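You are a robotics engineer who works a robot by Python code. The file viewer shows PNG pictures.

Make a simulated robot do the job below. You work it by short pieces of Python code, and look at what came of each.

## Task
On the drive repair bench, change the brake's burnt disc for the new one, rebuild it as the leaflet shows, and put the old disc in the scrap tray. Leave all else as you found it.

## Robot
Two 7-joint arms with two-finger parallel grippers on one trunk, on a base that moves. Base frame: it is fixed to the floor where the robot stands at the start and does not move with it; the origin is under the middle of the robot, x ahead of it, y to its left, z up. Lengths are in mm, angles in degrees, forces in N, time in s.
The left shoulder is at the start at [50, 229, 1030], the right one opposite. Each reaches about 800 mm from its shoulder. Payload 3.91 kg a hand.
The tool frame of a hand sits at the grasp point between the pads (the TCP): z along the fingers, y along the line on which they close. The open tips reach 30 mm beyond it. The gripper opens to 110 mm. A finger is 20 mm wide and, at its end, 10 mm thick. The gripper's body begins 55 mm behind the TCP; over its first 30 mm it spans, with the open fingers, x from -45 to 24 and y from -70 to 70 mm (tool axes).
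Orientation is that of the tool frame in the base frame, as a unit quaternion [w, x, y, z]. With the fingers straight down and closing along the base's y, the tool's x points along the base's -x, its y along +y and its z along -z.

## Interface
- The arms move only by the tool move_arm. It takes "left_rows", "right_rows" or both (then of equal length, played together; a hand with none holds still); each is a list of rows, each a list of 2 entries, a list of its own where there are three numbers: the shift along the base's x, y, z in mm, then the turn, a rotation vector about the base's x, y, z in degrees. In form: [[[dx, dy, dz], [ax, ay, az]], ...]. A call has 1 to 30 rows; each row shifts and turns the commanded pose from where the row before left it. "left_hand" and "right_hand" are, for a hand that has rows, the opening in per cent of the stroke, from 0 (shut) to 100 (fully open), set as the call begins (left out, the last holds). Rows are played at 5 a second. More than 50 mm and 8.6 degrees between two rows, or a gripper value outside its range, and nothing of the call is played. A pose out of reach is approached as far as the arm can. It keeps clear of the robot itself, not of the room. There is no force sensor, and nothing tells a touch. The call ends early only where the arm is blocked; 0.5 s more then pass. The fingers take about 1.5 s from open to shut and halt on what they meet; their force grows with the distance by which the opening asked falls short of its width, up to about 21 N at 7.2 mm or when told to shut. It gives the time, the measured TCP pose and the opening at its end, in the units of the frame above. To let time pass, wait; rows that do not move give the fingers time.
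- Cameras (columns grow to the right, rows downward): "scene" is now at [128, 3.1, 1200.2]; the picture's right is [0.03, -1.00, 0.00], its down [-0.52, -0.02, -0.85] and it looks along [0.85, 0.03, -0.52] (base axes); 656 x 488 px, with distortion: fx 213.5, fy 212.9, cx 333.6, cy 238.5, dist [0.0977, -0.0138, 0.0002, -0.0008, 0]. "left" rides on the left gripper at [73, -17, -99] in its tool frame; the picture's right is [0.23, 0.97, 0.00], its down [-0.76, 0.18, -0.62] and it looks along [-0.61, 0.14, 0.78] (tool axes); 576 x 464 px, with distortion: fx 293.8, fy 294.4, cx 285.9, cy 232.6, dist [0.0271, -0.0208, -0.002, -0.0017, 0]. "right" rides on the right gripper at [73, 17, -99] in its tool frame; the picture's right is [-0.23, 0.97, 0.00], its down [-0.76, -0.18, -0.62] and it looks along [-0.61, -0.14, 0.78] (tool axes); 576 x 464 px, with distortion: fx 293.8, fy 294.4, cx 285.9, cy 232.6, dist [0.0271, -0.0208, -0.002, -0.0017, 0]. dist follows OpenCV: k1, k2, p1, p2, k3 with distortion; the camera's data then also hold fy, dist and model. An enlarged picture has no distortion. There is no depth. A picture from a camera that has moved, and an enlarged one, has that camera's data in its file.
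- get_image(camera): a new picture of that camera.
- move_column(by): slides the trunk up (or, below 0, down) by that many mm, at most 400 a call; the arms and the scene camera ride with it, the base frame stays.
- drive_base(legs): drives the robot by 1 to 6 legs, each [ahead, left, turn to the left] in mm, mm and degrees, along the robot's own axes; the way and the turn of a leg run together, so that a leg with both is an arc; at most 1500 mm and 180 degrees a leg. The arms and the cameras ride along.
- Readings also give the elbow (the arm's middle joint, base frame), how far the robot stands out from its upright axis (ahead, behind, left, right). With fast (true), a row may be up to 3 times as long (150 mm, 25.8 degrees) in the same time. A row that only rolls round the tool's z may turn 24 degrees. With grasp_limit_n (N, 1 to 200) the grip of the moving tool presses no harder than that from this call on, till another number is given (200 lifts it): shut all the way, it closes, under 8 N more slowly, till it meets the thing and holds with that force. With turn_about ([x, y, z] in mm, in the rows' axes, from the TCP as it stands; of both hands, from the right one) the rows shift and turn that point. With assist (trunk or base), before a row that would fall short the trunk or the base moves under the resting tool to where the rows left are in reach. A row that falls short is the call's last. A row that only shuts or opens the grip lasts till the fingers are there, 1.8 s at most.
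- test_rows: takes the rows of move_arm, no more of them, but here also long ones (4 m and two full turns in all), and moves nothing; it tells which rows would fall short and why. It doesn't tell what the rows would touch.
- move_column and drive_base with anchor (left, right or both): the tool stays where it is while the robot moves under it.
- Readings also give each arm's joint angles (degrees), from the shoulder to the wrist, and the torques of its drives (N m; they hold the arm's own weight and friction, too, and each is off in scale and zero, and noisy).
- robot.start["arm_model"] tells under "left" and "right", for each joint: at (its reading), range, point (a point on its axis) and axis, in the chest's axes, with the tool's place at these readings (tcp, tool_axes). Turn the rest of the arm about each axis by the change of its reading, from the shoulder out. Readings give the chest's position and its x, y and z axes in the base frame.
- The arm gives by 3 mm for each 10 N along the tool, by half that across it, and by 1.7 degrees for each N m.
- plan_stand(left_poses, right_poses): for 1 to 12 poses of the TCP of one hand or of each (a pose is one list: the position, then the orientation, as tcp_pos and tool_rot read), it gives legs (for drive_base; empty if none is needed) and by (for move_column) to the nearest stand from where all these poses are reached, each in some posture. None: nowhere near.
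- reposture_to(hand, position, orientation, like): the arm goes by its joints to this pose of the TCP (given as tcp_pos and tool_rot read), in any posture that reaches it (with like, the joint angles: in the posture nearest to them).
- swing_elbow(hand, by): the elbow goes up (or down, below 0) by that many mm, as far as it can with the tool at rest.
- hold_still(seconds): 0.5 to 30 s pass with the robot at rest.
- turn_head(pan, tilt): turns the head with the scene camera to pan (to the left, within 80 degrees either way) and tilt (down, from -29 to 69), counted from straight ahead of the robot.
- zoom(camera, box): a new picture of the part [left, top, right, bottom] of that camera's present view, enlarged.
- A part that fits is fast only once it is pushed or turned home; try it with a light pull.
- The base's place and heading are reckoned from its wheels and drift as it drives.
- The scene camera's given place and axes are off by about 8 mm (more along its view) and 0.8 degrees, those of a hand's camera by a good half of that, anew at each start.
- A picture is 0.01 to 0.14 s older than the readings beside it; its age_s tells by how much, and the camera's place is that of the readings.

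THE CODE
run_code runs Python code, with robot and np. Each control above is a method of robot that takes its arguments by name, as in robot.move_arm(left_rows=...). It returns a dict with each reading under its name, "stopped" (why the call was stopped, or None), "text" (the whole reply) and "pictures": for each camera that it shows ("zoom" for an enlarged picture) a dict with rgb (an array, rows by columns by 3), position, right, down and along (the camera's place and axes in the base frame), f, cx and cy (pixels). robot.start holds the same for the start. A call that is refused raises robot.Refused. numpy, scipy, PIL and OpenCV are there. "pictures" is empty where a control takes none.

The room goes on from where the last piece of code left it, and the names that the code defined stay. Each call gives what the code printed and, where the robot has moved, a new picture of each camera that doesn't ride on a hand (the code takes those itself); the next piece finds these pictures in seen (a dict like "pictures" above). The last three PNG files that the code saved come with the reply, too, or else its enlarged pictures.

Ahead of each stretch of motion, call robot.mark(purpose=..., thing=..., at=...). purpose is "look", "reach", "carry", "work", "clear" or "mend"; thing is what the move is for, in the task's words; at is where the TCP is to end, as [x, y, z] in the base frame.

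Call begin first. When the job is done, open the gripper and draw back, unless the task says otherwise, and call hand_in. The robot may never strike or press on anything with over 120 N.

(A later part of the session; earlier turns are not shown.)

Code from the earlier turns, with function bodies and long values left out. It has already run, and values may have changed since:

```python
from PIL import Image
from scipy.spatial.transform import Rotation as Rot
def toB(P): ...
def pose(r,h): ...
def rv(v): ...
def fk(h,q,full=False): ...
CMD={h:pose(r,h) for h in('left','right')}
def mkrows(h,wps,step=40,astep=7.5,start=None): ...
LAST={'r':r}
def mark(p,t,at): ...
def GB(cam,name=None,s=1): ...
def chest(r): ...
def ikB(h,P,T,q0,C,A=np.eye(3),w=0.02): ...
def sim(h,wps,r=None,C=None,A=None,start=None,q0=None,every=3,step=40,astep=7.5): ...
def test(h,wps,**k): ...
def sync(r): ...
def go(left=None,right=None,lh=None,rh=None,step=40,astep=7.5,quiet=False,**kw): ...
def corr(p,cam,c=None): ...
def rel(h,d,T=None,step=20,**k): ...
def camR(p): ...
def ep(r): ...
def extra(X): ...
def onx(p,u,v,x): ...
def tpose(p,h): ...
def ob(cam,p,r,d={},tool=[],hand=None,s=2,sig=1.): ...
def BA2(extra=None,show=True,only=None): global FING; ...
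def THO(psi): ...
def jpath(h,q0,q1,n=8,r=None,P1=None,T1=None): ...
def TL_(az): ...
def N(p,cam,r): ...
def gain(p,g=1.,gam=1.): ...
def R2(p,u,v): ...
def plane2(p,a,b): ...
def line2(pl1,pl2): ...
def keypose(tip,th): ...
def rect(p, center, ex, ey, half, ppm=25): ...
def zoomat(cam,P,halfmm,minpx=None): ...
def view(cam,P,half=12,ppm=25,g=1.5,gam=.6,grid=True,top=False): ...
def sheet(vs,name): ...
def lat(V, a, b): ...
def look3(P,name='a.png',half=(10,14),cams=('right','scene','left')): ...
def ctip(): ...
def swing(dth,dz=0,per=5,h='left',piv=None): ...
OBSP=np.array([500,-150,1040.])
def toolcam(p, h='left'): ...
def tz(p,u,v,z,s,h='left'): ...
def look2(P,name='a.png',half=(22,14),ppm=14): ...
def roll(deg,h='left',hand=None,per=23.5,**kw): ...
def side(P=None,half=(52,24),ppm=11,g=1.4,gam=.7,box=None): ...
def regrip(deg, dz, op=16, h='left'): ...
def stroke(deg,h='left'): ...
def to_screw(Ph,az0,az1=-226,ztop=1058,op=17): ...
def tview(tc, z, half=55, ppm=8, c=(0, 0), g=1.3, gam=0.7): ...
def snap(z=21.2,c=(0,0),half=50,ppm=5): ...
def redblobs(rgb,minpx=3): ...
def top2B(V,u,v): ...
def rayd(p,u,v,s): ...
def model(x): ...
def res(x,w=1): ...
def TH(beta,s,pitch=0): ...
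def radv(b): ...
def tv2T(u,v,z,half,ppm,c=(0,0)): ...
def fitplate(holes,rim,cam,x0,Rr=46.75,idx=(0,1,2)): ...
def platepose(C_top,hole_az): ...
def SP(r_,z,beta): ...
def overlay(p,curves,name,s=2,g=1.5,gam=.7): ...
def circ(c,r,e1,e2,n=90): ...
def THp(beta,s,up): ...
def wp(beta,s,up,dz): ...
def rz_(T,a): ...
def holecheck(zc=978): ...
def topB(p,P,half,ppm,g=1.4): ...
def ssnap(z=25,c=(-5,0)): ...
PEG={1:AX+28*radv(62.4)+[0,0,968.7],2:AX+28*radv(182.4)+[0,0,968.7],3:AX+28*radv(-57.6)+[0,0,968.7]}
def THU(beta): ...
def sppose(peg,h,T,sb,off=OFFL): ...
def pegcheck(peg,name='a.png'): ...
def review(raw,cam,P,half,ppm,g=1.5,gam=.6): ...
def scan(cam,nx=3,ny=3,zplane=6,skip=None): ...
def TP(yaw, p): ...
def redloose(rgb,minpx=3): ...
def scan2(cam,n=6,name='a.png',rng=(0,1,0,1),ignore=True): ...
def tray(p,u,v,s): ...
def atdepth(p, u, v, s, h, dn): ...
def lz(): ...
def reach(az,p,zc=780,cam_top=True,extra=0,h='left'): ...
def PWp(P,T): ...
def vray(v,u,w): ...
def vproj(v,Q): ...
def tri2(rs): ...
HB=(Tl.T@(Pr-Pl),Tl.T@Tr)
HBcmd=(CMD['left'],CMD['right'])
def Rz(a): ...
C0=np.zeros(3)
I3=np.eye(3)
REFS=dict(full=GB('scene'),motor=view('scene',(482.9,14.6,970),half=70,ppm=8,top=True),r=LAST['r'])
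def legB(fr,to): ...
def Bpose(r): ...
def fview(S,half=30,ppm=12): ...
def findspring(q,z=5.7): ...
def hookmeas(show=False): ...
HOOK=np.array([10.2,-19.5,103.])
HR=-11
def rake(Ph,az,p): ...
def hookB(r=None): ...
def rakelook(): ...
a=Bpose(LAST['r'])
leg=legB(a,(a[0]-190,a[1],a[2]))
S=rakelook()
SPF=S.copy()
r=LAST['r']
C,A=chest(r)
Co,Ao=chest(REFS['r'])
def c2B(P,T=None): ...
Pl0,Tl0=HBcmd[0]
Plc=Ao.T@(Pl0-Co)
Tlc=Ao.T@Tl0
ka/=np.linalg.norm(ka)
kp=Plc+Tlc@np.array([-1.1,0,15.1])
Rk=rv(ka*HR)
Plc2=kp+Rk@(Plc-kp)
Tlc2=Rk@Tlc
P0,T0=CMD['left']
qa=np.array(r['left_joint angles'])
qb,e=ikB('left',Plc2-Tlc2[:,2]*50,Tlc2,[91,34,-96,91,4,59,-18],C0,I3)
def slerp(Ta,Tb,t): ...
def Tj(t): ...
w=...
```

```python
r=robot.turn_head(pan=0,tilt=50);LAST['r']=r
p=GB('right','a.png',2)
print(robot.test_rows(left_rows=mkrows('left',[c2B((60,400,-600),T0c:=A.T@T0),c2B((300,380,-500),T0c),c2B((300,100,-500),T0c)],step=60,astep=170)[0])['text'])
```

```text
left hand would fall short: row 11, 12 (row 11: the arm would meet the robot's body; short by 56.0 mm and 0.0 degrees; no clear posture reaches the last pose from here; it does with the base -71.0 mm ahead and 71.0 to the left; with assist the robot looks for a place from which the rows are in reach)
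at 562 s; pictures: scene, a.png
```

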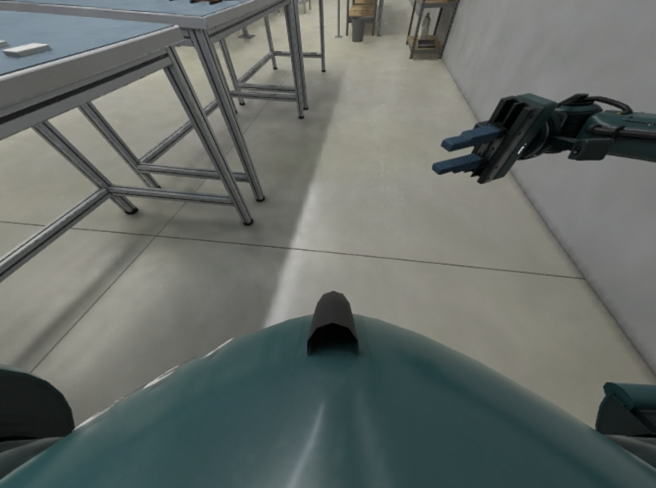

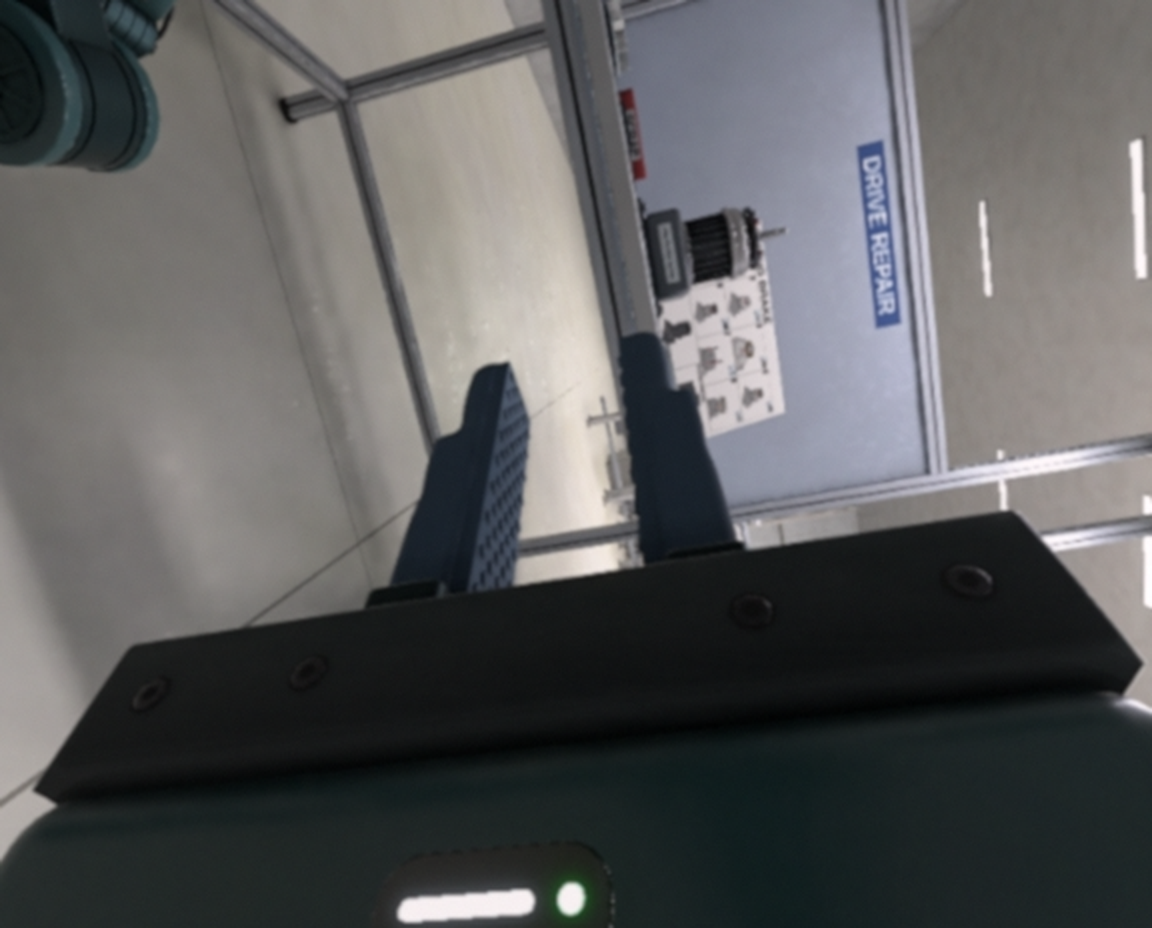

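```python
w=[(P0+[7,0,2],T0,10),(P0+[7,0,40],T0,25),(*c2B((230,385,-570),Tj(.17)),48),(*c2B((430,270,-380),Tj(.42)),48),(*c2B((495,130,-150),Tj(.75)),48),(*c2B(Plc2-Tlc2[:,2]*50,Tlc2),48),(*c2B(Plc2,Tlc2),25)]
for x in w: print((A.T@(x[0]-C)).round(),(A.T@(x[0]+x[1]@HOOK-C)).round())
sim('left',w,step=48,astep=8.4);test('left',[x[:2] for x in w])
```

```text
[  41.  412. -669.] [  23.  433. -771.]
[  41.  412. -631.] [  23.  433. -733.]
[ 230.  385. -570.] [ 265.  375. -669.]
[ 430.  270. -380.] [ 500.  207. -428.]
[ 495.  130. -150.] [ 511.   26. -149.]
[434.  18. -34.] [395. -77. -54.]
[412. -27. -34.] [ 373. -122.  -53.]
0 [145. 309. 112.] [-38.  37. -20.  76.  16. -30. -62.] e 0.0 elb [122. 439. 572.] wr [123. 308. 301.]
3 [146. 271. 162.] [-45.  43. -16.  89.  18. -30. -59.] e 0.0 elb [149. 451. 605.] wr [131. 292. 351.]
6 [148. 157. 199.] [-38.  51. -19.  91.  29. -14. -61.] e 0.0 elb [181. 416. 611.] wr [158. 238. 370.]
9 [125.  57. 266.] [-27.  61. -29.  96.  36.   1. -58.] e 0.0 elb [219. 370. 631.] wr [169. 182. 402.]
12 [ 90. -36. 347.] [ -8.  66. -44.  98.  32.  14. -47.] e 0.0 elb [239. 319. 642.] wr [169. 114. 434.]
15 [  49. -110.  434.] [ 14.  65. -56.  96.  20.  26. -31.] e 0.0 elb [243. 270. 642.] wr [164.  37. 469.]
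18 [  -6. -147.  533.] [ 33.  62. -64.  95.   6.  40. -15.] e 0.0 elb [243. 218. 651.] wr [151. -40. 527.]
21 [ -61. -184.  631.] [ 50.  51. -66.  86.  -1.  56.  -4.] e 0.0 elb [217. 143. 652.] wr [ 118. -134.  591.]
24 [-133. -159.  701.] [ 65.  45. -72.  89. -10.  62.   9.] e 0.0 elb [201.  91. 689.] wr [  56. -172.  681.]
27 [-197. -137.  747.] [ 75.  35. -75.  88. -14.  65.  17.] e 0.0 elb [169.  45. 718.] wr [ -15. -192.  744.]
29 [-229. -127.  748.] [ 75.  33. -76.  91. -15.  60.  18.] e 0.0 elb [158.  36. 717.] wr [ -47. -182.  745.]
every row is in reach
at 562 s; pictures: scene
```

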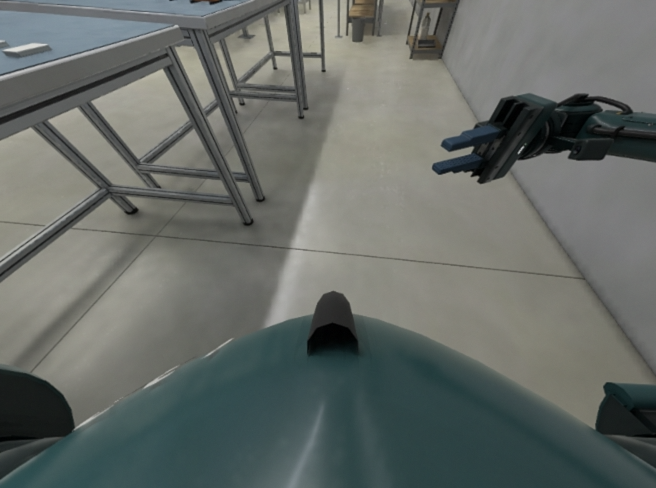

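```python
mark('mend','hex key (back to the right hand)',w[-1][0]);WUP=w
r=go(left=w,step=48,astep=8.4);print(toB(r['left_elbow']),chest(r)[0])
Pl,Tl=pose(r,'left');Pr,Tr=pose(r,'right')
print('key tip, bend in right tool',Tr.T@(Pl+Tl@np.array([-1.1,0,15.1])-Pr),Tr.T@(Pl+Tl@np.array([6.5,0,103])-Pr))
print('was',HB[1].T@(np.array([-1.1,0,15.1])-HB[0]),HB[1].T@(np.array([6.5,0,103])-HB[0]))
im,tc=hookmeas()
V=[dict(I=Image.fromarray(im)),view('scene',Pl+Tl@np.array([0,0,80]),half=60,ppm=6),view('right',Pl+Tl@np.array([3,0,90]),half=35,ppm=8)];sheet(V,'a.png')
```

```text
left P [-227.9 -127.5  746.2] err [ 0.7 -0.3 -1.5] rot [-0.   0.   0.1] gap 4.3 q [ 76.  33. -78.  91. -13.  60.  16.]
[161.1  36.2 724.3] [-268.5  283.7  781.7]
key tip, bend in right tool [-38.5  -3.1 144.4] [19.1 -3.1 77.5]
was [-35.7   0.3  74.5] [22.4  0.1  8.2]
at 569 s; pictures: scene, a.png
```

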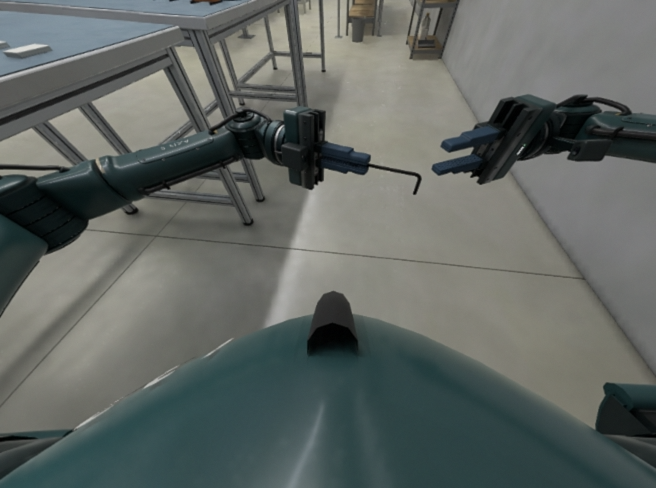

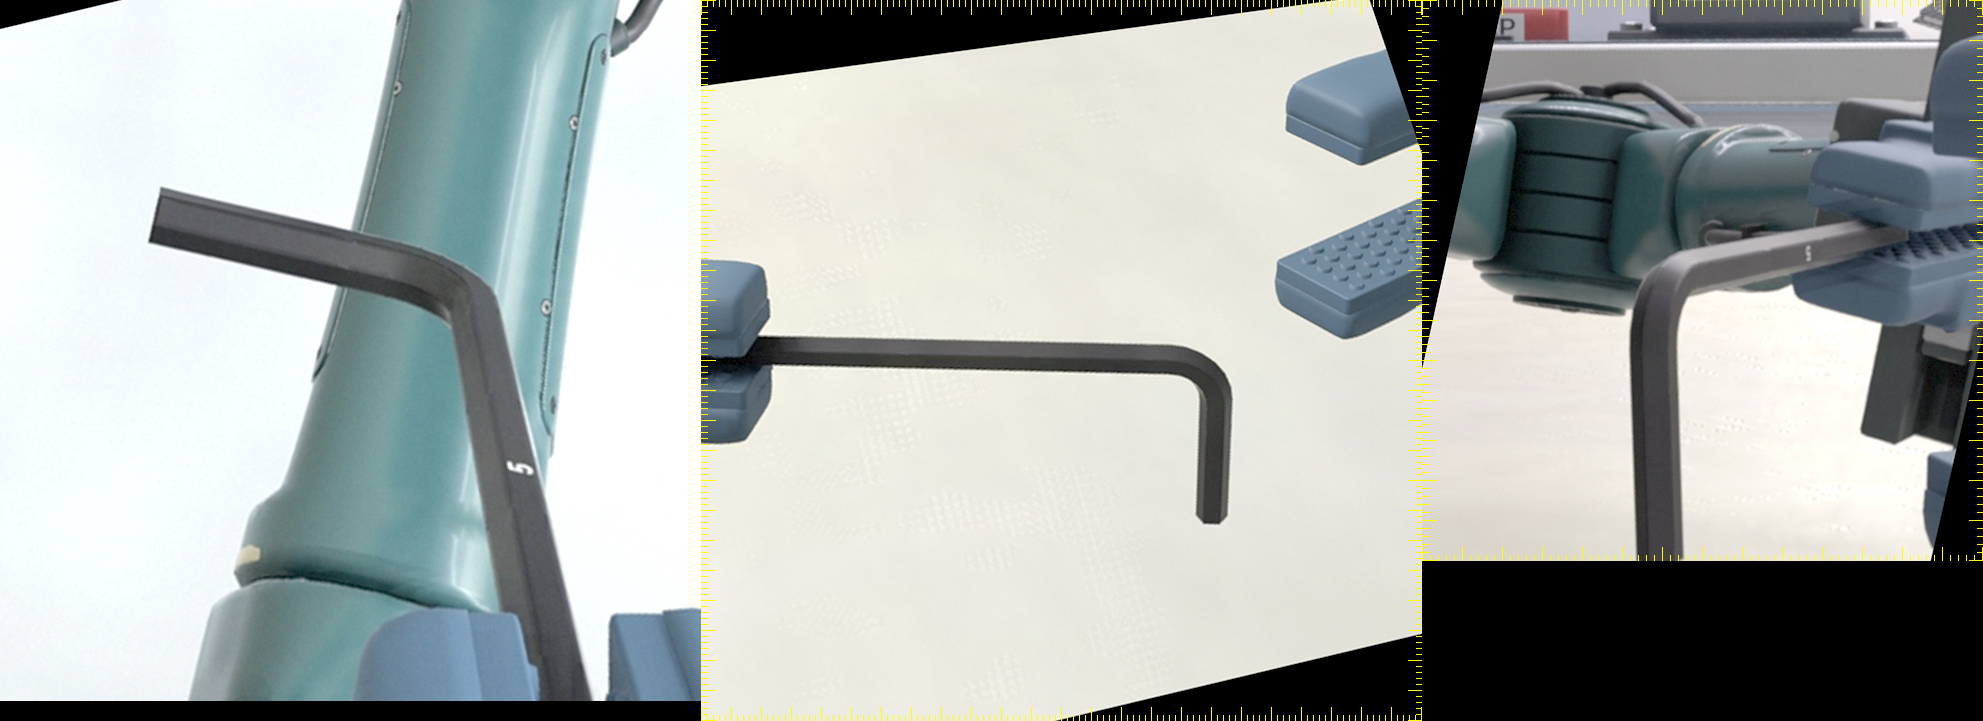

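```python
Prc,Trc=CMD['right']
r=go(right=[(Prc+Tr@np.array([-3.1,-3.3,30]),None,30),(Prc+Tr@np.array([-3.1,-3.3,69.6]),None,15)])
Pl,Tl=pose(r,'left');Pr,Tr=pose(r,'right')
print('key tip, bend in right tool',Tr.T@(Pl+Tl@np.array([-1.1,0,15.1])-Pr),Tr.T@(Pl+Tl@np.array([6.5,0,103])-Pr))
V=[view('scene',Pl+Tl@np.array([0,0,80]),half=50,ppm=7),view('right',Pl+Tl@np.array([3,0,90]),half=35,ppm=10)];sheet(V,'a.png')
```

```text
right P [-324.8 -129.1  748.1] err [-0.4 -1.9  1.5] rot [0. 0. 0.] gap 26.1 q [ 100.   58. -110.  101.    8.   68.  167.]
key tip, bend in right tool [-34.3  -1.6  76.2] [23.3 -1.5  9.3]
at 570 s; pictures: scene, a.png
```

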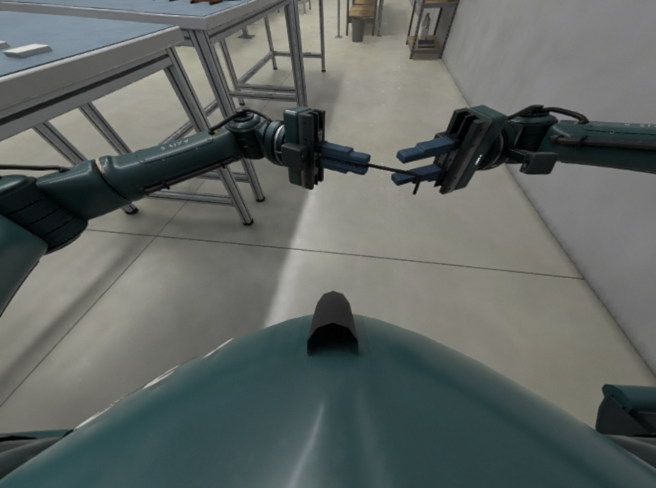

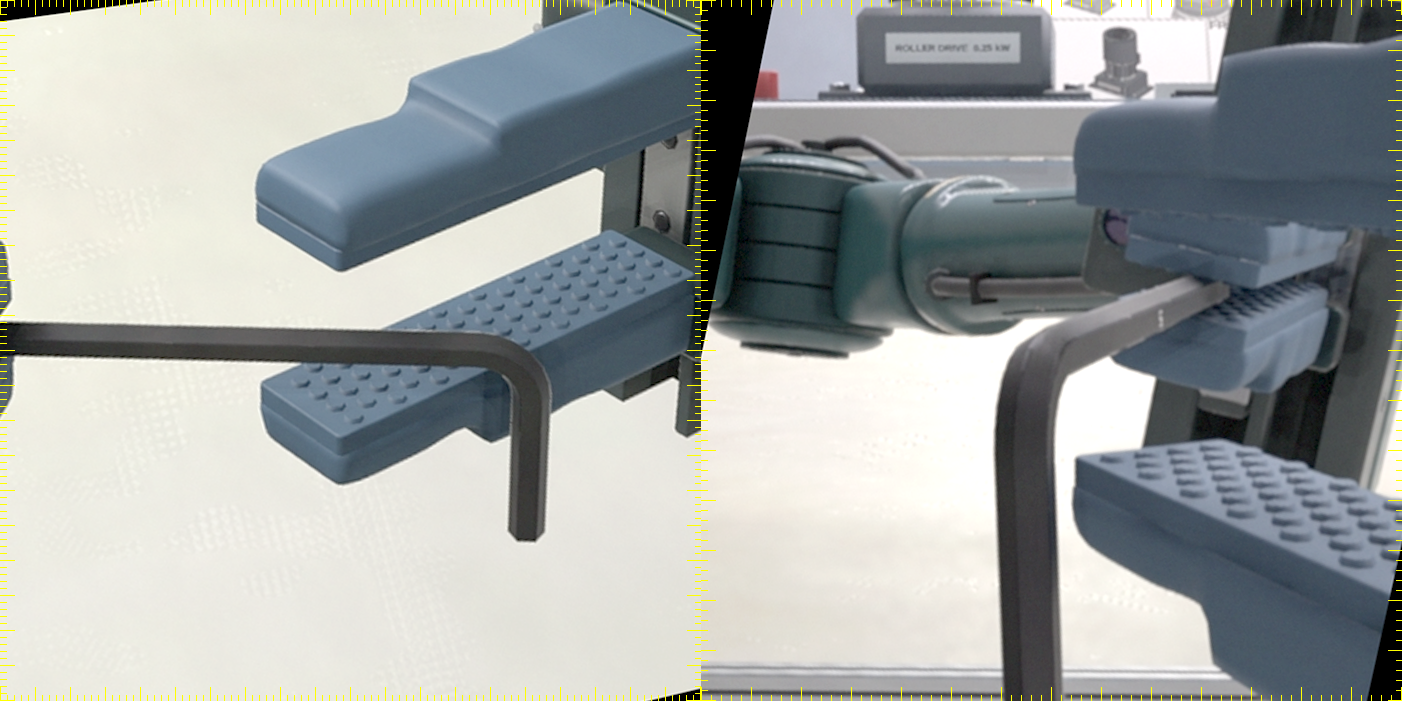

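```python
Prc,Trc=CMD['right']
r=go(right=[(Prc+Tr@np.array([1,-1.7,8]),None,10)],quiet=True)
r=go(right=[(None,None)],rh=0,grasp_limit_n=200)
Pl,Tl=pose(r,'left');Pr,Tr=pose(r,'right')
KRnow=(Tr.T@(Pl+Tl@np.array([-1.1,0,15.1])-Pr),Tr.T@(Pl+Tl@np.array([6.5,0,103])-Pr));print('key tip, bend in right tool',KRnow,r['left_finger_gap'])
V=[view('scene',Pl+Tl@np.array([0,0,80]),half=50,ppm=7),view('right',Pl+Tl@np.array([3,0,90]),half=35,ppm=10)];sheet(V,'a.png')
```

```text
right P [-317.8 -122.6  746.6] err [ 0.1 -0.2  1.7] rot [-0.1 -0.2  0.1] gap 4.7 q [ 100.   58. -109.  102.    8.   67.  167.]
key tip, bend in right tool (array([-36.6,  -0.5,  66.7]), array([21. , -0.5, -0.1])) 4.3
at 571 s; pictures: scene, a.png
```

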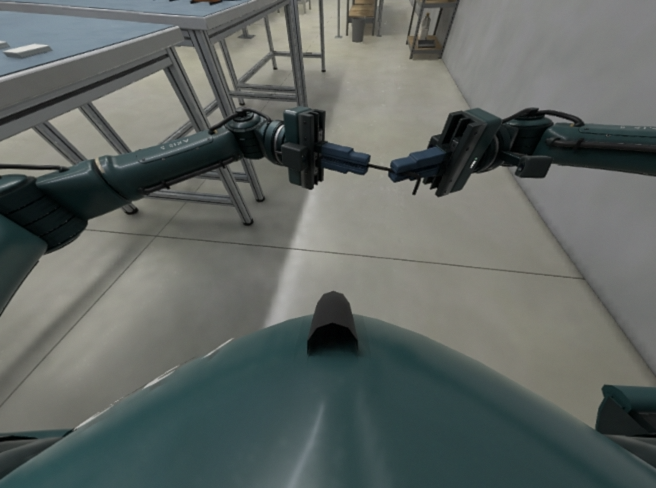

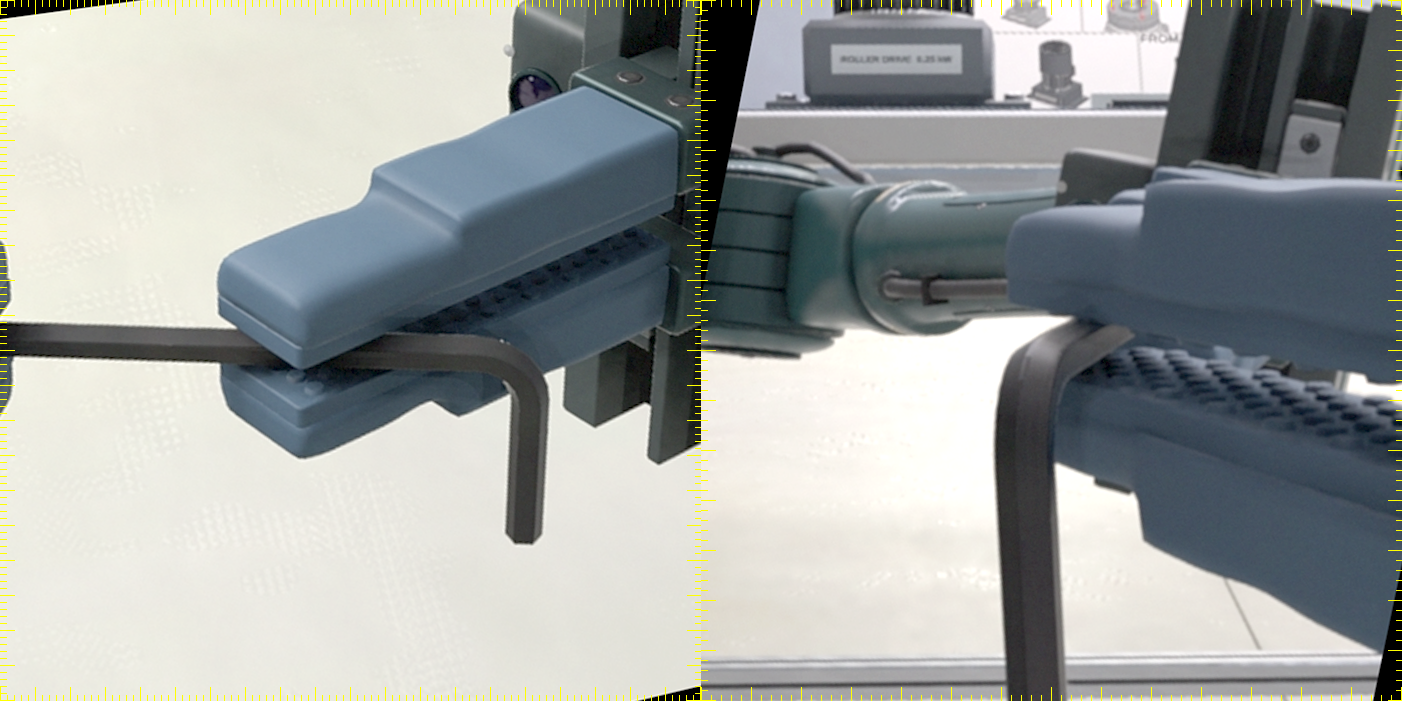

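```python
Tsp=TL_(1);Psp=np.array([SPF[0]+8+1.5,SPF[1],75])
w=[(WUP[5][0],WUP[5][1],25)]+[WUP[4],WUP[3],WUP[2],(Psp+[0,-15,45],Tsp,48),(Psp,Tsp,25)]
sim('left',w,step=48,astep=8.4);test('left',[x[:2] for x in w]+[(Psp-[0,0,47],Tsp)])
```

```text
0 [-213. -132.  747.] [ 76.  35. -77.  90. -13.  62.  16.] e 0.0 elb [165.  40. 723.] wr [ -31. -187.  744.]
3 [-157. -150.  724.] [ 72.  41. -76.  88. -11.  64.  12.] e 0.0 elb [190.  69. 709.] wr [  30. -185.  712.]
6 [ -85. -175.  654.] [ 57.  50. -71.  88.  -3.  57.  -1.] e 0.0 elb [217. 126. 669.] wr [ 100. -147.  621.]
9 [ -24. -159.  566.] [ 41.  59. -68.  93.   5.  45. -13.] e 0.0 elb [239. 194. 656.] wr [142. -70. 548.]
12 [  30. -122.  467.] [ 23.  66. -62.  96.  17.  31. -27.] e 0.0 elb [247. 251. 652.] wr [161.  14. 488.]
15 [ 79. -66. 374.] [  1.  66. -50.  97.  31.  19. -44.] e 0.0 elb [241. 300. 642.] wr [167.  87. 443.]
18 [114.  26. 293.] [-22.  64. -34.  97.  36.   6. -55.] e 0.0 elb [229. 353. 638.] wr [169. 161. 414.]
21 [148. 119. 211.] [-33.  54. -23.  90.  30.  -8. -59.] e 0.0 elb [193. 397. 612.] wr [167. 219. 372.]
24 [152. 237. 157.] [-34.  54. -32.  84.  30. -15. -62.] e 0.0 elb [192. 402. 614.] wr [162. 278. 342.]
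27 [154. 323.  98.] [-27.  47. -44.  67.  33. -17. -70.] e 0.0 elb [167. 393. 580.] wr [154. 323. 288.]
28 [154. 331.  75.] [-23.  44. -49.  58.  37. -12. -73.] e 0.0 elb [156. 380. 562.] wr [154. 331. 265.]
every row is in reach
at 571 s; pictures: scene
```

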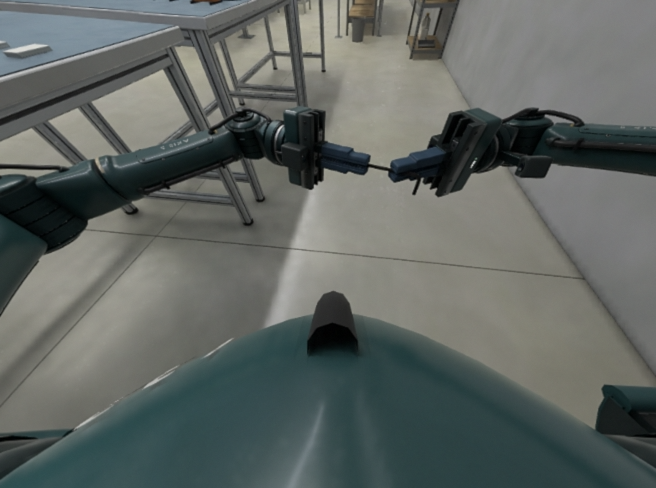

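```python
mark('mend','fallen spring',Psp-[0,0,44])
go(left=[(None,None)],lh=18,quiet=True)
r=go(left=w,step=48,astep=8.4);print(toB(r['left_elbow']),r['right_finger_gap'],chest(r)[0])
Pl,Tl=pose(r,'left');q=GB('left','b.png',2);print(findspring(q))
s1=snap(Pl[2]-5.7,half=35,ppm=10);sheet([s1],'a.png');H1=(s1,Pl,Tl)
```

```text
left P [152.5 332.6  73.7] err [-1.6  2.1 -1.3] rot [ 0.1 -0.2 -0.3] gap 19.4 q [-24.  43. -46.  57.  40. -13. -78.]
[149.7 384.1 559.5] 4.7 [-268.6  283.3  782.3]
(array([145.1, 330.7,   5.7]), np.float64(497.0))
at 578 s; pictures: scene, b.png, a.png
```

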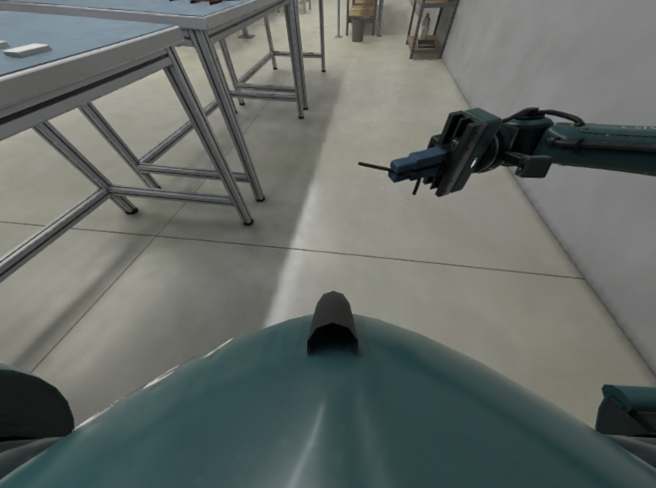

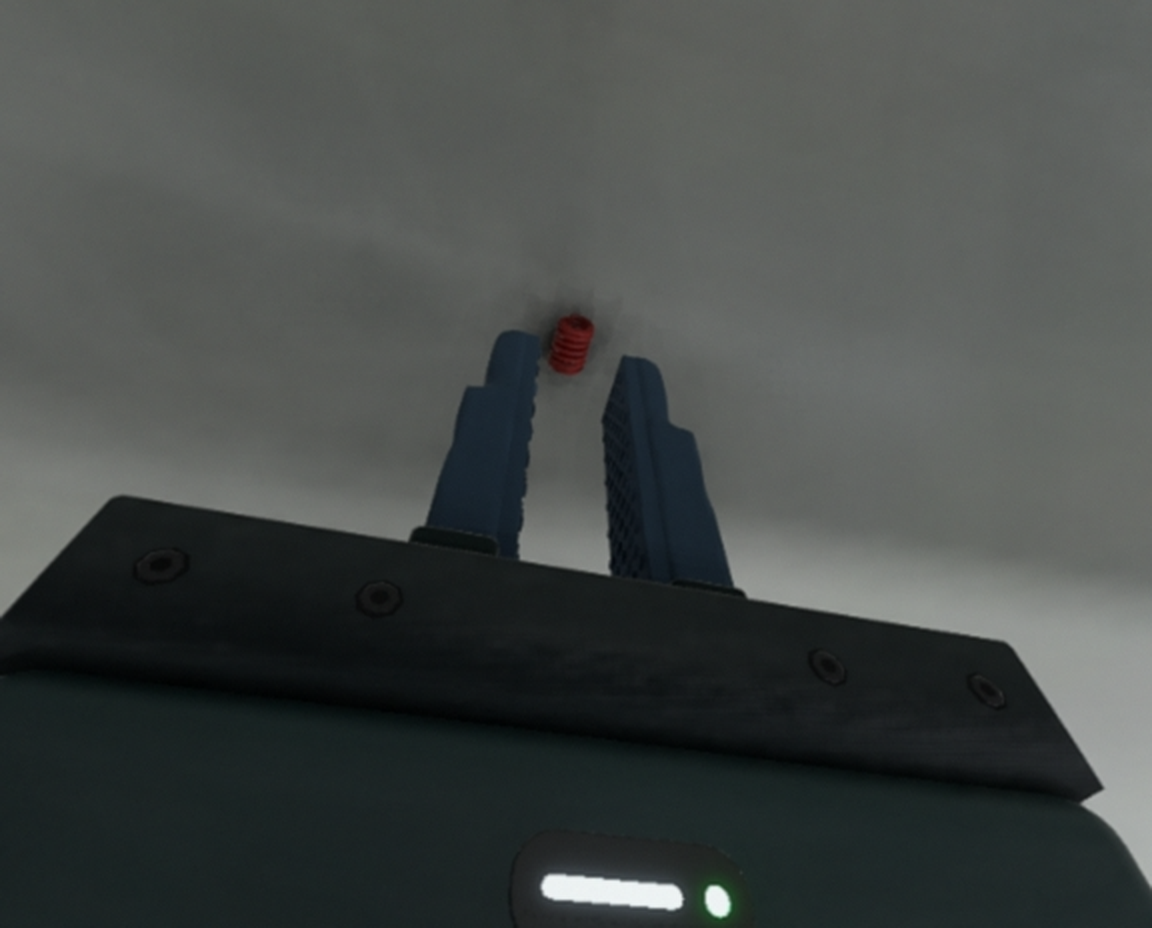

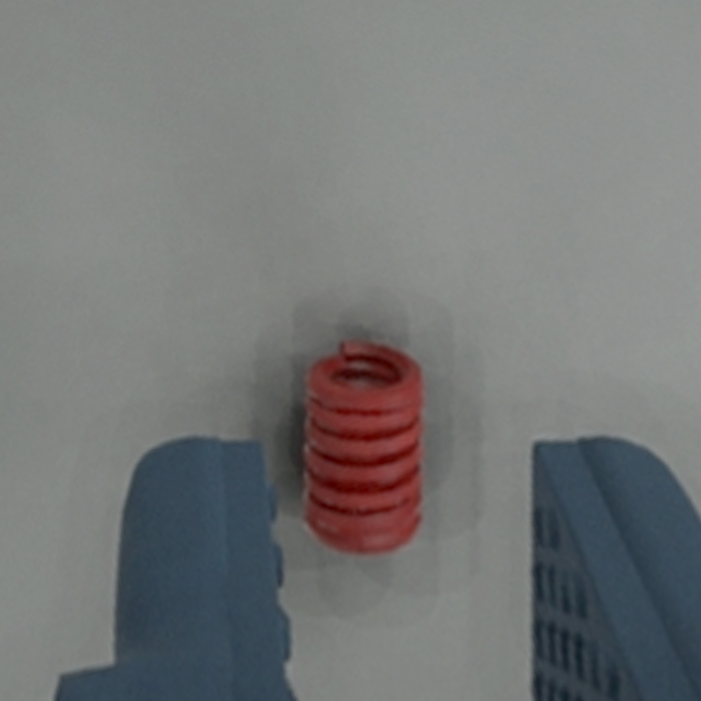

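```python
r=rel('left',[-.5,-1.6,-33],step=15)
Pl,Tl=pose(r,'left');s2=ssnap(Pl[2]-5.7);H2=(s2,Pl,Tl)
# same world-aligned patch from both views, at several heights
def wrect(raw,z): 
    p=corr(raw,'left');p.pop('_R',None);return rect(p,np.array([145.,330.7,z]),np.array([0,-1.,0]),np.array([1.,0,0]),14,15)
from scipy import ndimage as ndi
def red(im):
    im=im.astype(float);return (im[...,0]>1.4*im[...,1])&(im[...,0]>30)
for z in(2,5.7,9):
    o=[]
    for s in(H1[0],s2):
        m=red(wrect(s['raw'],z));v,u=ndi.center_of_mass(m);o+=[round((210-v)/15,2),round((u-210)/15,2),round(np.percentile(m.sum(1)[m.sum(1)>0],70)/15,2)]
    print(z,o)
sheet([s2],'a.png')
```

```text
left P [154.7 327.1  39.5] err [ 1.1 -1.8 -2.5] rot [-0.4  0.3  0. ] gap 19.4 q [ -8.  39. -76.  40.  65.  -1. -84.]
2 [np.float64(-2.38), np.float64(0.63), np.float64(11.8), np.float64(-2.47), np.float64(0.78), np.float64(11.37)]
5.7 [np.float64(-0.55), np.float64(0.21), np.float64(11.6), np.float64(-0.18), np.float64(0.3), np.float64(11.07)]
9 [np.float64(1.09), np.float64(-0.17), np.float64(11.33), np.float64(1.88), np.float64(-0.13), np.float64(10.8)]
at 579 s; pictures: scene, a.png
```

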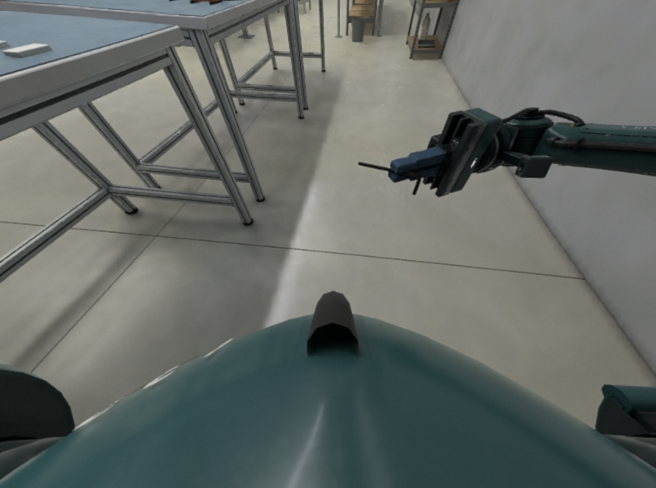

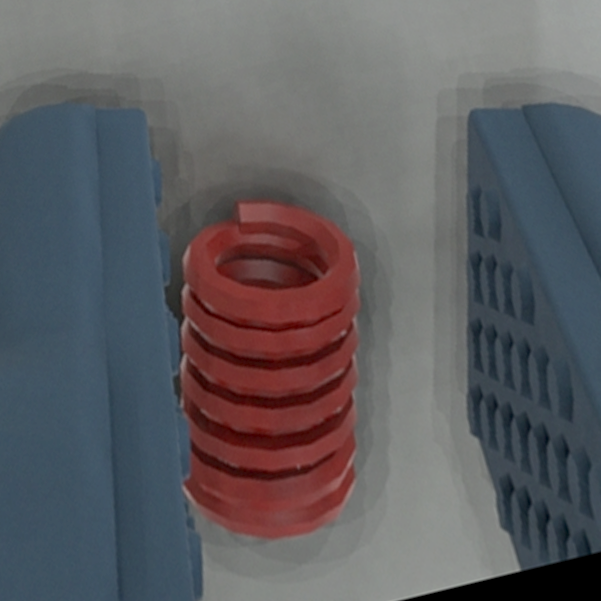

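```python
r=rel('left',[-1,1.8,-8.5],step=5)
Pl,Tl=pose(r,'left');s2=ssnap(25);sheet([s2],'a.png');print(r['left_joint torques'])
```

```text
left P [152.5 331.1  32. ] err [-0.1  0.4 -1.5] rot [-0.1  0.2  0. ] gap 19.4 q [ -2.  36. -93.  35.  68.   4. -74.]
[0.54, 8.32, -1.04, -0.74, 0.05, 0.06, 0.11]
at 580 s; pictures: scene, a.png
```

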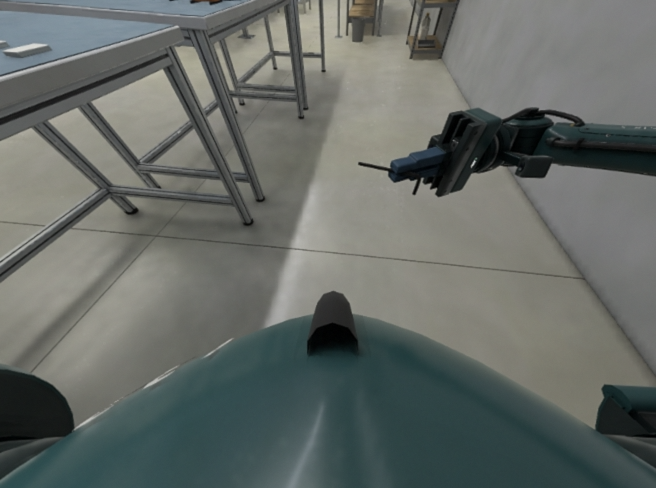

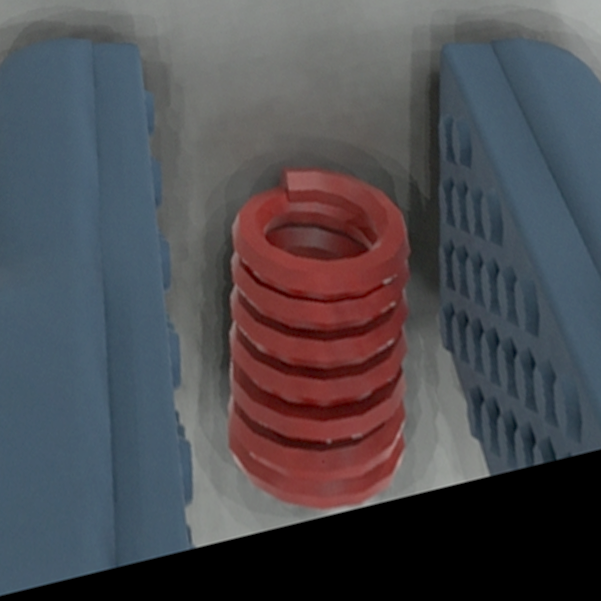

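```python
c=[(k,v) for k,v in list(globals().items()) if isinstance(v,dict) and 'I' in v and 'raw' in v and v['I'].size==(600,600)]
print([k for k,v in c])
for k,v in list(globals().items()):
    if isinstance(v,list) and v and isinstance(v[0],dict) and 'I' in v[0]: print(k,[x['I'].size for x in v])
sheet([dict(I=v['I']) for k,v in c][:3],'a.png')
```

```text
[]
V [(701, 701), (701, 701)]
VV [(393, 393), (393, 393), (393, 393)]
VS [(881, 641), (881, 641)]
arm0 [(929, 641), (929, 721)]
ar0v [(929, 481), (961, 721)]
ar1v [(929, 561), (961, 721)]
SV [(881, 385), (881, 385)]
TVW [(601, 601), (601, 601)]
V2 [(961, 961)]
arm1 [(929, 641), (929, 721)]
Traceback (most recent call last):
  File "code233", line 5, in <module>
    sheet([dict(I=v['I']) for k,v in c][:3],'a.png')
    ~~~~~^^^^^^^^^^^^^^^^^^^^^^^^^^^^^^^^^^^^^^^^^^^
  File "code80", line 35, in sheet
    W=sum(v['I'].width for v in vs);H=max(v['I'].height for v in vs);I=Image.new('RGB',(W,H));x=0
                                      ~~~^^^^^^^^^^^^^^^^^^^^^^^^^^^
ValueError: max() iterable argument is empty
at 580 s; pictures: none, as the robot has not moved
```

```python
c=[(k,v) for k,v in list(globals().items()) if isinstance(v,dict) and 'I' in v and 'raw' in v and v['I'].size==(601,601)]
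print([k for k,v in c])
sheet([dict(I=v['I']) for k,v in c][:3],'a.png')
if len(c)>3: sheet([dict(I=v['I']) for k,v in c][3:6],'b.png')
```

```text
['s2', 's']
at 580 s; pictures: a.png
```

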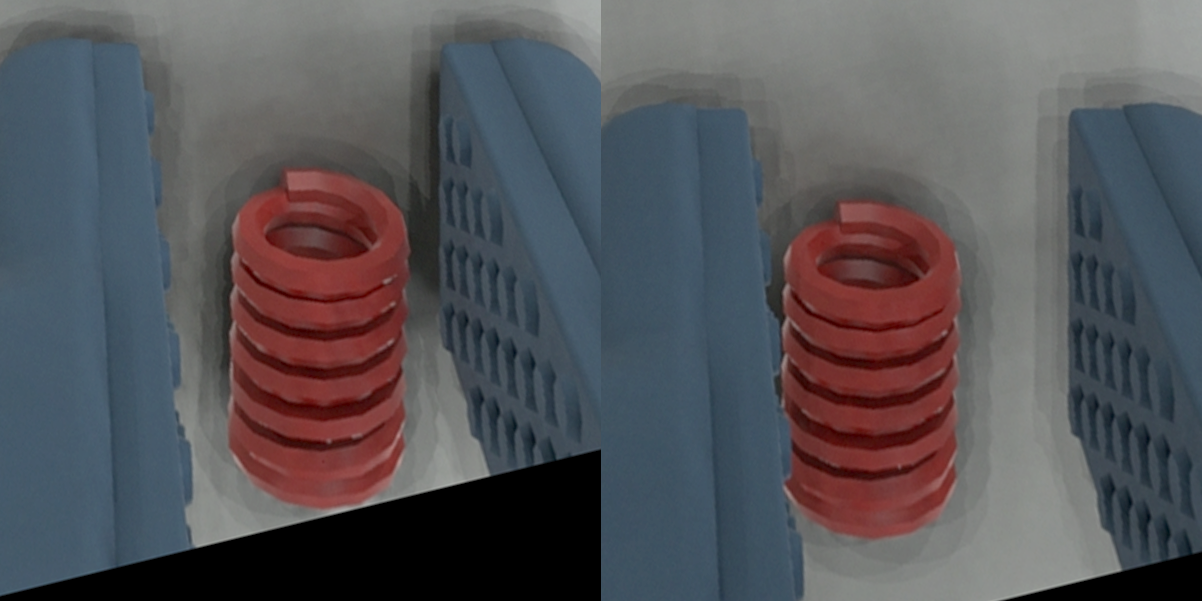

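```python
r=rel('left',[0,-.7,-1.2],step=5,quiet=True)
r=go(left=[(None,None)],lh=5)
s2=ssnap(25)
r=rel('left',[0,0,30],step=15)
s3=ssnap(25);sheet([s2,s3],'a.png')
```

```text
left P [152.9 329.2  30.2] err [ 0.3 -0.8 -2.1] rot [-0.1 -0.2  0. ] gap 11.4 q [ -3.  36. -90.  35.  68.   3. -76.]
left P [154.6 328.3  62. ] err [ 2.  -1.8 -0.3] rot [-0.1  0.1 -0.1] gap 11.4 q [-19.  42. -52.  52.  45. -10. -80.]
at 583 s; pictures: scene, a.png
```

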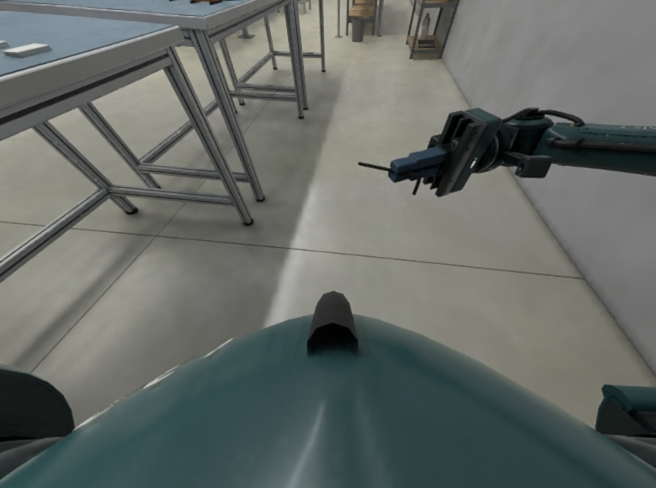

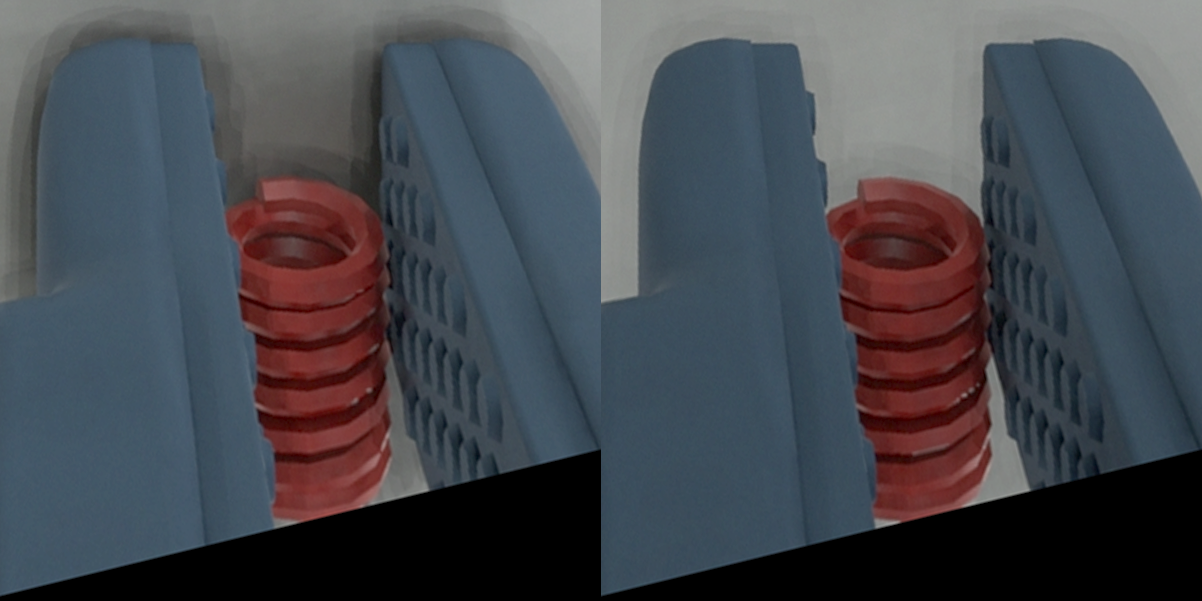

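```python
SPG=s3
mark('carry','third spring',PEG[2]+[0,0,30])
r=robot.move_column(by=400);print(r['stopped']);r=robot.move_column(by=float(1267-chest(r)[0][2]));sync(r);print(r['stopped'],chest(r)[0],r['left_finger_gap'],r['trunk travel left (down, up)'])
C,A=chest(r);Cw=np.array([10.5,23.9,1267.])
sb=np.array([-17.2,0,24.5])
for b in(100,115,130):
    T=THU(b);P=sppose(2,9,T,sb);q,e=ikB('left',P,T,[50,40,-60,80,0,50,-90],Cw);pts=fk('left',q,True)[2];print(b,P.round(),q.round(),e,(pts[3]+Cw).round(),(pts[5]+Cw).round())
print(PEG)
```

```text
None
None [-268.   283.3 1267.8] 11.4 [-488.0, 15.0]
100 [451.  40. 993.] [  37.   40.  -68.   92.  -19.   33. -114.] 0.007037509715713361 [ 218.  437. 1072.] [418. 227. 993.]
115 [445.  38. 993.] [  25.   39.  -59.  103.  -21.   14. -119.] 0.013617150820597161 [ 174.  437. 1044.] [365. 210. 993.]
130 [440.  35. 993.] [  11.   33.  -49.  110.  -31.   -2. -120.] 0.018453408949069567 [ 123.  409. 1006.] [318. 180. 993.]
{1: array([495.9,  39.4, 968.7]), 2: array([454.9,  13.4, 968.7]), 3: array([497.9,  -9. , 968.7])}
at 590 s; pictures: scene
```

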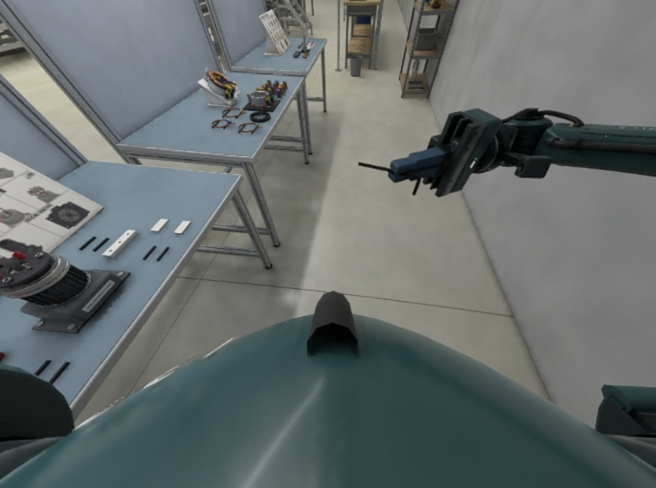

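```python
r=LAST['r'];C,A=chest(r)
Tp2=THU(145);Ppre=PEG[2]+75*radv(145)+[0,0,70]
qb,e=ikB('left',Ppre,Tp2,[11,33,-49,110,-31,-10,-120],Cw);print(qb.round(),e)
qa=np.array(r['left_joint angles']);print(qa)
wl=jpath('left',qa,qb,n=6,P1=A@(Ppre-Cw)+C,T1=A@Tp2)
sim('left',wl);test('left',wl+[c2B(sppose(2,0,Tp2,sb)-Cw,Tp2)])
wr=[c2B(np.array(OBSP)-Cw+[0,-15,20],THO(90))]
sim('right',wr);test('right',wr)
```

```text
[  -3.   32.  -45.  128.  -40.  -23. -122.] 0.004874049162668318
[-20.1  41.  -50.1  51.8  47.  -10.6 -84. ]
0 [132. 303. 550.] [-21.  40. -47.  56.  40. -12. -84.] e 0.0 elb [ 141.  376. 1034.] wr [137. 312. 740.]
3 [ 70. 226. 561.] [-17.  39. -49.  65.  33. -13. -90.] e 0.0 elb [ 139.  361. 1026.] wr [ 94. 260. 746.]
6 [ 13. 152. 595.] [-17.  38. -46.  75.  21. -15. -96.] e 0.0 elb [ 134.  358. 1021.] wr [ 52. 213. 770.]
9 [-38.  83. 643.] [ -15.   37.  -45.   85.   11.  -16. -102.] e 0.0 elb [ 128.  351. 1016.] wr [ 14. 171. 803.]
12 [-83.  21. 706.] [ -13.   35.  -45.   94.    1.  -18. -108.] e 0.0 elb [ 124.  341. 1010.] wr [-19. 135. 844.]
15 [-122.  -32.  782.] [ -10.   34.  -45.  103.   -7.  -18. -115.] e 0.0 elb [ 119.  329. 1004.] wr [-47. 104. 891.]
18 [-149.  -66.  874.] [ -10.   32.  -42.  113.  -18.  -20. -121.] e 0.0 elb [111. 326. 999.] wr [-69.  91. 946.]
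21 [-166.  -83.  972.] [  -9.   30.  -41.  123.  -28.  -20. -127.] e 0.0 elb [102. 321. 993.] wr [ -85.   86. 1002.]
23 [-175.  -90. 1040.] [  -7.   29.  -41.  128.  -33.  -20. -132.] e 0.0 elb [ 99. 309. 989.] wr [ -92.   81. 1039.]
left hand would fall short: row 3, 4, 5, 6, 7 (row 3: the arm would meet the robot's body; short by 82.0 mm and 15.0 degrees; another posture of the arm reaches the last pose; with assist the robot looks for a place from which the rows are in reach)
0 [-328. -141. 1203.] [  96.   58. -110.   99.    8.   67.  163.] e 0.0 elb [-707.  -20. 1281.] wr [-500. -223. 1203.]
3 [-357. -194. 1118.] [  86.   56. -111.   87.   10.   68.  153.] e 0.0 elb [-700.  -26. 1246.] wr [-540. -246. 1118.]
5 [-376. -230. 1061.] [  78.   53. -111.   75.   13.   70.  146.] e 0.0 elb [-686.  -35. 1217.] wr [-564. -260. 1061.]
every row is in reach
at 590 s; pictures: scene
```

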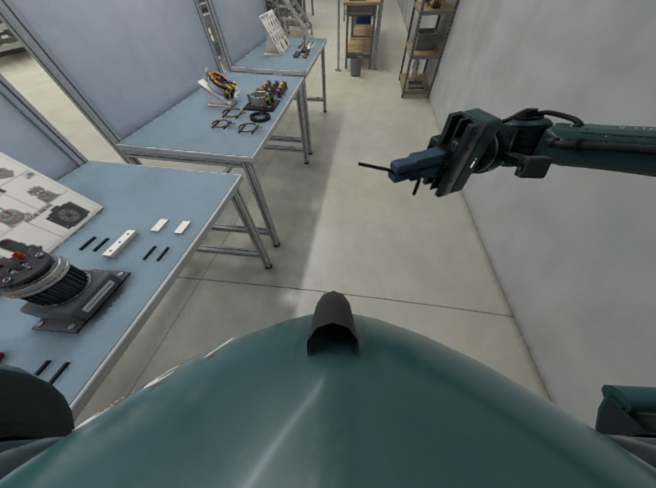

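```python
for b in(145,135,125):
    Tp2=THU(b);Ppre=PEG[2]+50*radv(b)+[0,0,70]
    T0=A.T@CMD['left'][1]
    wl=[c2B((330,330,-600),slerp(T0,Tp2,.35)),c2B((450,180,-380),slerp(T0,Tp2,.75)),c2B(Ppre-Cw,Tp2)]
    print(b,end=' ');test('left',wl+[c2B(sppose(2,0,Tp2,sb)-Cw,Tp2),c2B(sppose(2,0,Tp2,sb)-Cw+25*radv(b),Tp2)])
```

```text
145 every row is in reach
135 every row is in reach
125 every row is in reach
at 590 s; pictures: scene
```

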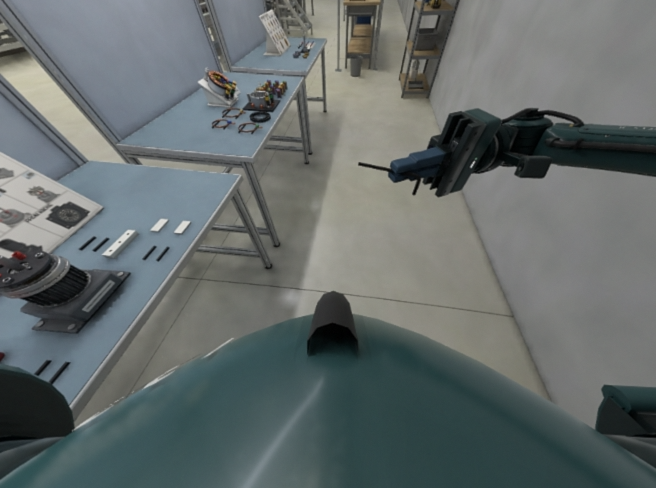

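```python
BETA=142;Tp2=THU(BETA);Ppre=PEG[2]+55*radv(BETA)+[0,0,75]
wl=[c2B((330,330,-600),slerp(T0,Tp2,.35)),c2B((450,180,-380),slerp(T0,Tp2,.75)),c2B(Ppre-Cw,Tp2)]
wr=[(*c2B(np.array(OBSP)-Cw+[0,-15,15],THO(90)),15)]
sim('left',wl,every=4)
r=go(left=wl,right=wr,step=45);print(r['left_finger_gap'],r['right_finger_gap'],r['stands out'],chest(r)[0])
a=Bpose(r);b=(-150,26.5,0.3);legs=[legB(a,b)]
r=robot.drive_base(legs=legs);sync(r);print(r['stopped'],Bpose(r),chest(r)[0],r['left_finger_gap'])
p=GB('scene','a.png',2)
```

```text
0 [148. 293. 560.] [-25.  40. -37.  60.  30. -16. -80.] e 0.0 elb [ 138.  390. 1038.] wr [142. 305. 750.]
4 [129. 152. 614.] [-27.  36. -23.  78.   3. -25. -78.] e 0.0 elb [ 122.  396. 1030.] wr [105. 213. 792.]
8 [110.  10. 668.] [-16.  33. -24.  82.  -9. -26. -85.] e 0.0 elb [ 115.  352. 1008.] wr [ 82. 119. 821.]
12 [ 46. -61. 778.] [-18.  31. -22.  99. -26. -23. -91.] e 0.0 elb [ 106.  362. 1006.] wr [ 36.  95. 885.]
16 [ -19. -132.  888.] [ -9.  33. -29. 107. -33. -17. -99.] e 0.0 elb [ 121.  320. 1003.] wr [  9.  47. 943.]
20 [-127. -117.  992.] [  -4.   34.  -40.  121.  -39.  -20. -111.] e 0.0 elb [ 126.  298. 1003.] wr [ -57.   59. 1008.]
22 [-181. -109. 1045.] [   6.   34.  -49.  126.  -37.  -23. -119.] e 0.0 elb [ 131.  258. 1005.] wr [ -89.   58. 1044.]
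left P [-180.4 -111.3 1046.6] err [ 0.5 -2.4  2.1] rot [-0.2  0.1 -0.3] gap 11.4 q [   7.   35.  -50.  126.  -38.  -23. -117.]
right P [-377.4 -229.7 1057.3] err [-1.   0.3  1.5] rot [ 0.1 -0.2 -0.1] gap 4.7 q [  76.   52. -109.   74.   13.   70.  146.]
11.4 4.7 [537.0, 295.0, 464.0, 528.0] [-267.9  283.4 1267.9]
None (-146.68896228415352, 28.032094891359662, 1.0) [-146.1   31.7 1269.5] 11.4
at 598 s; pictures: scene, a.png
```

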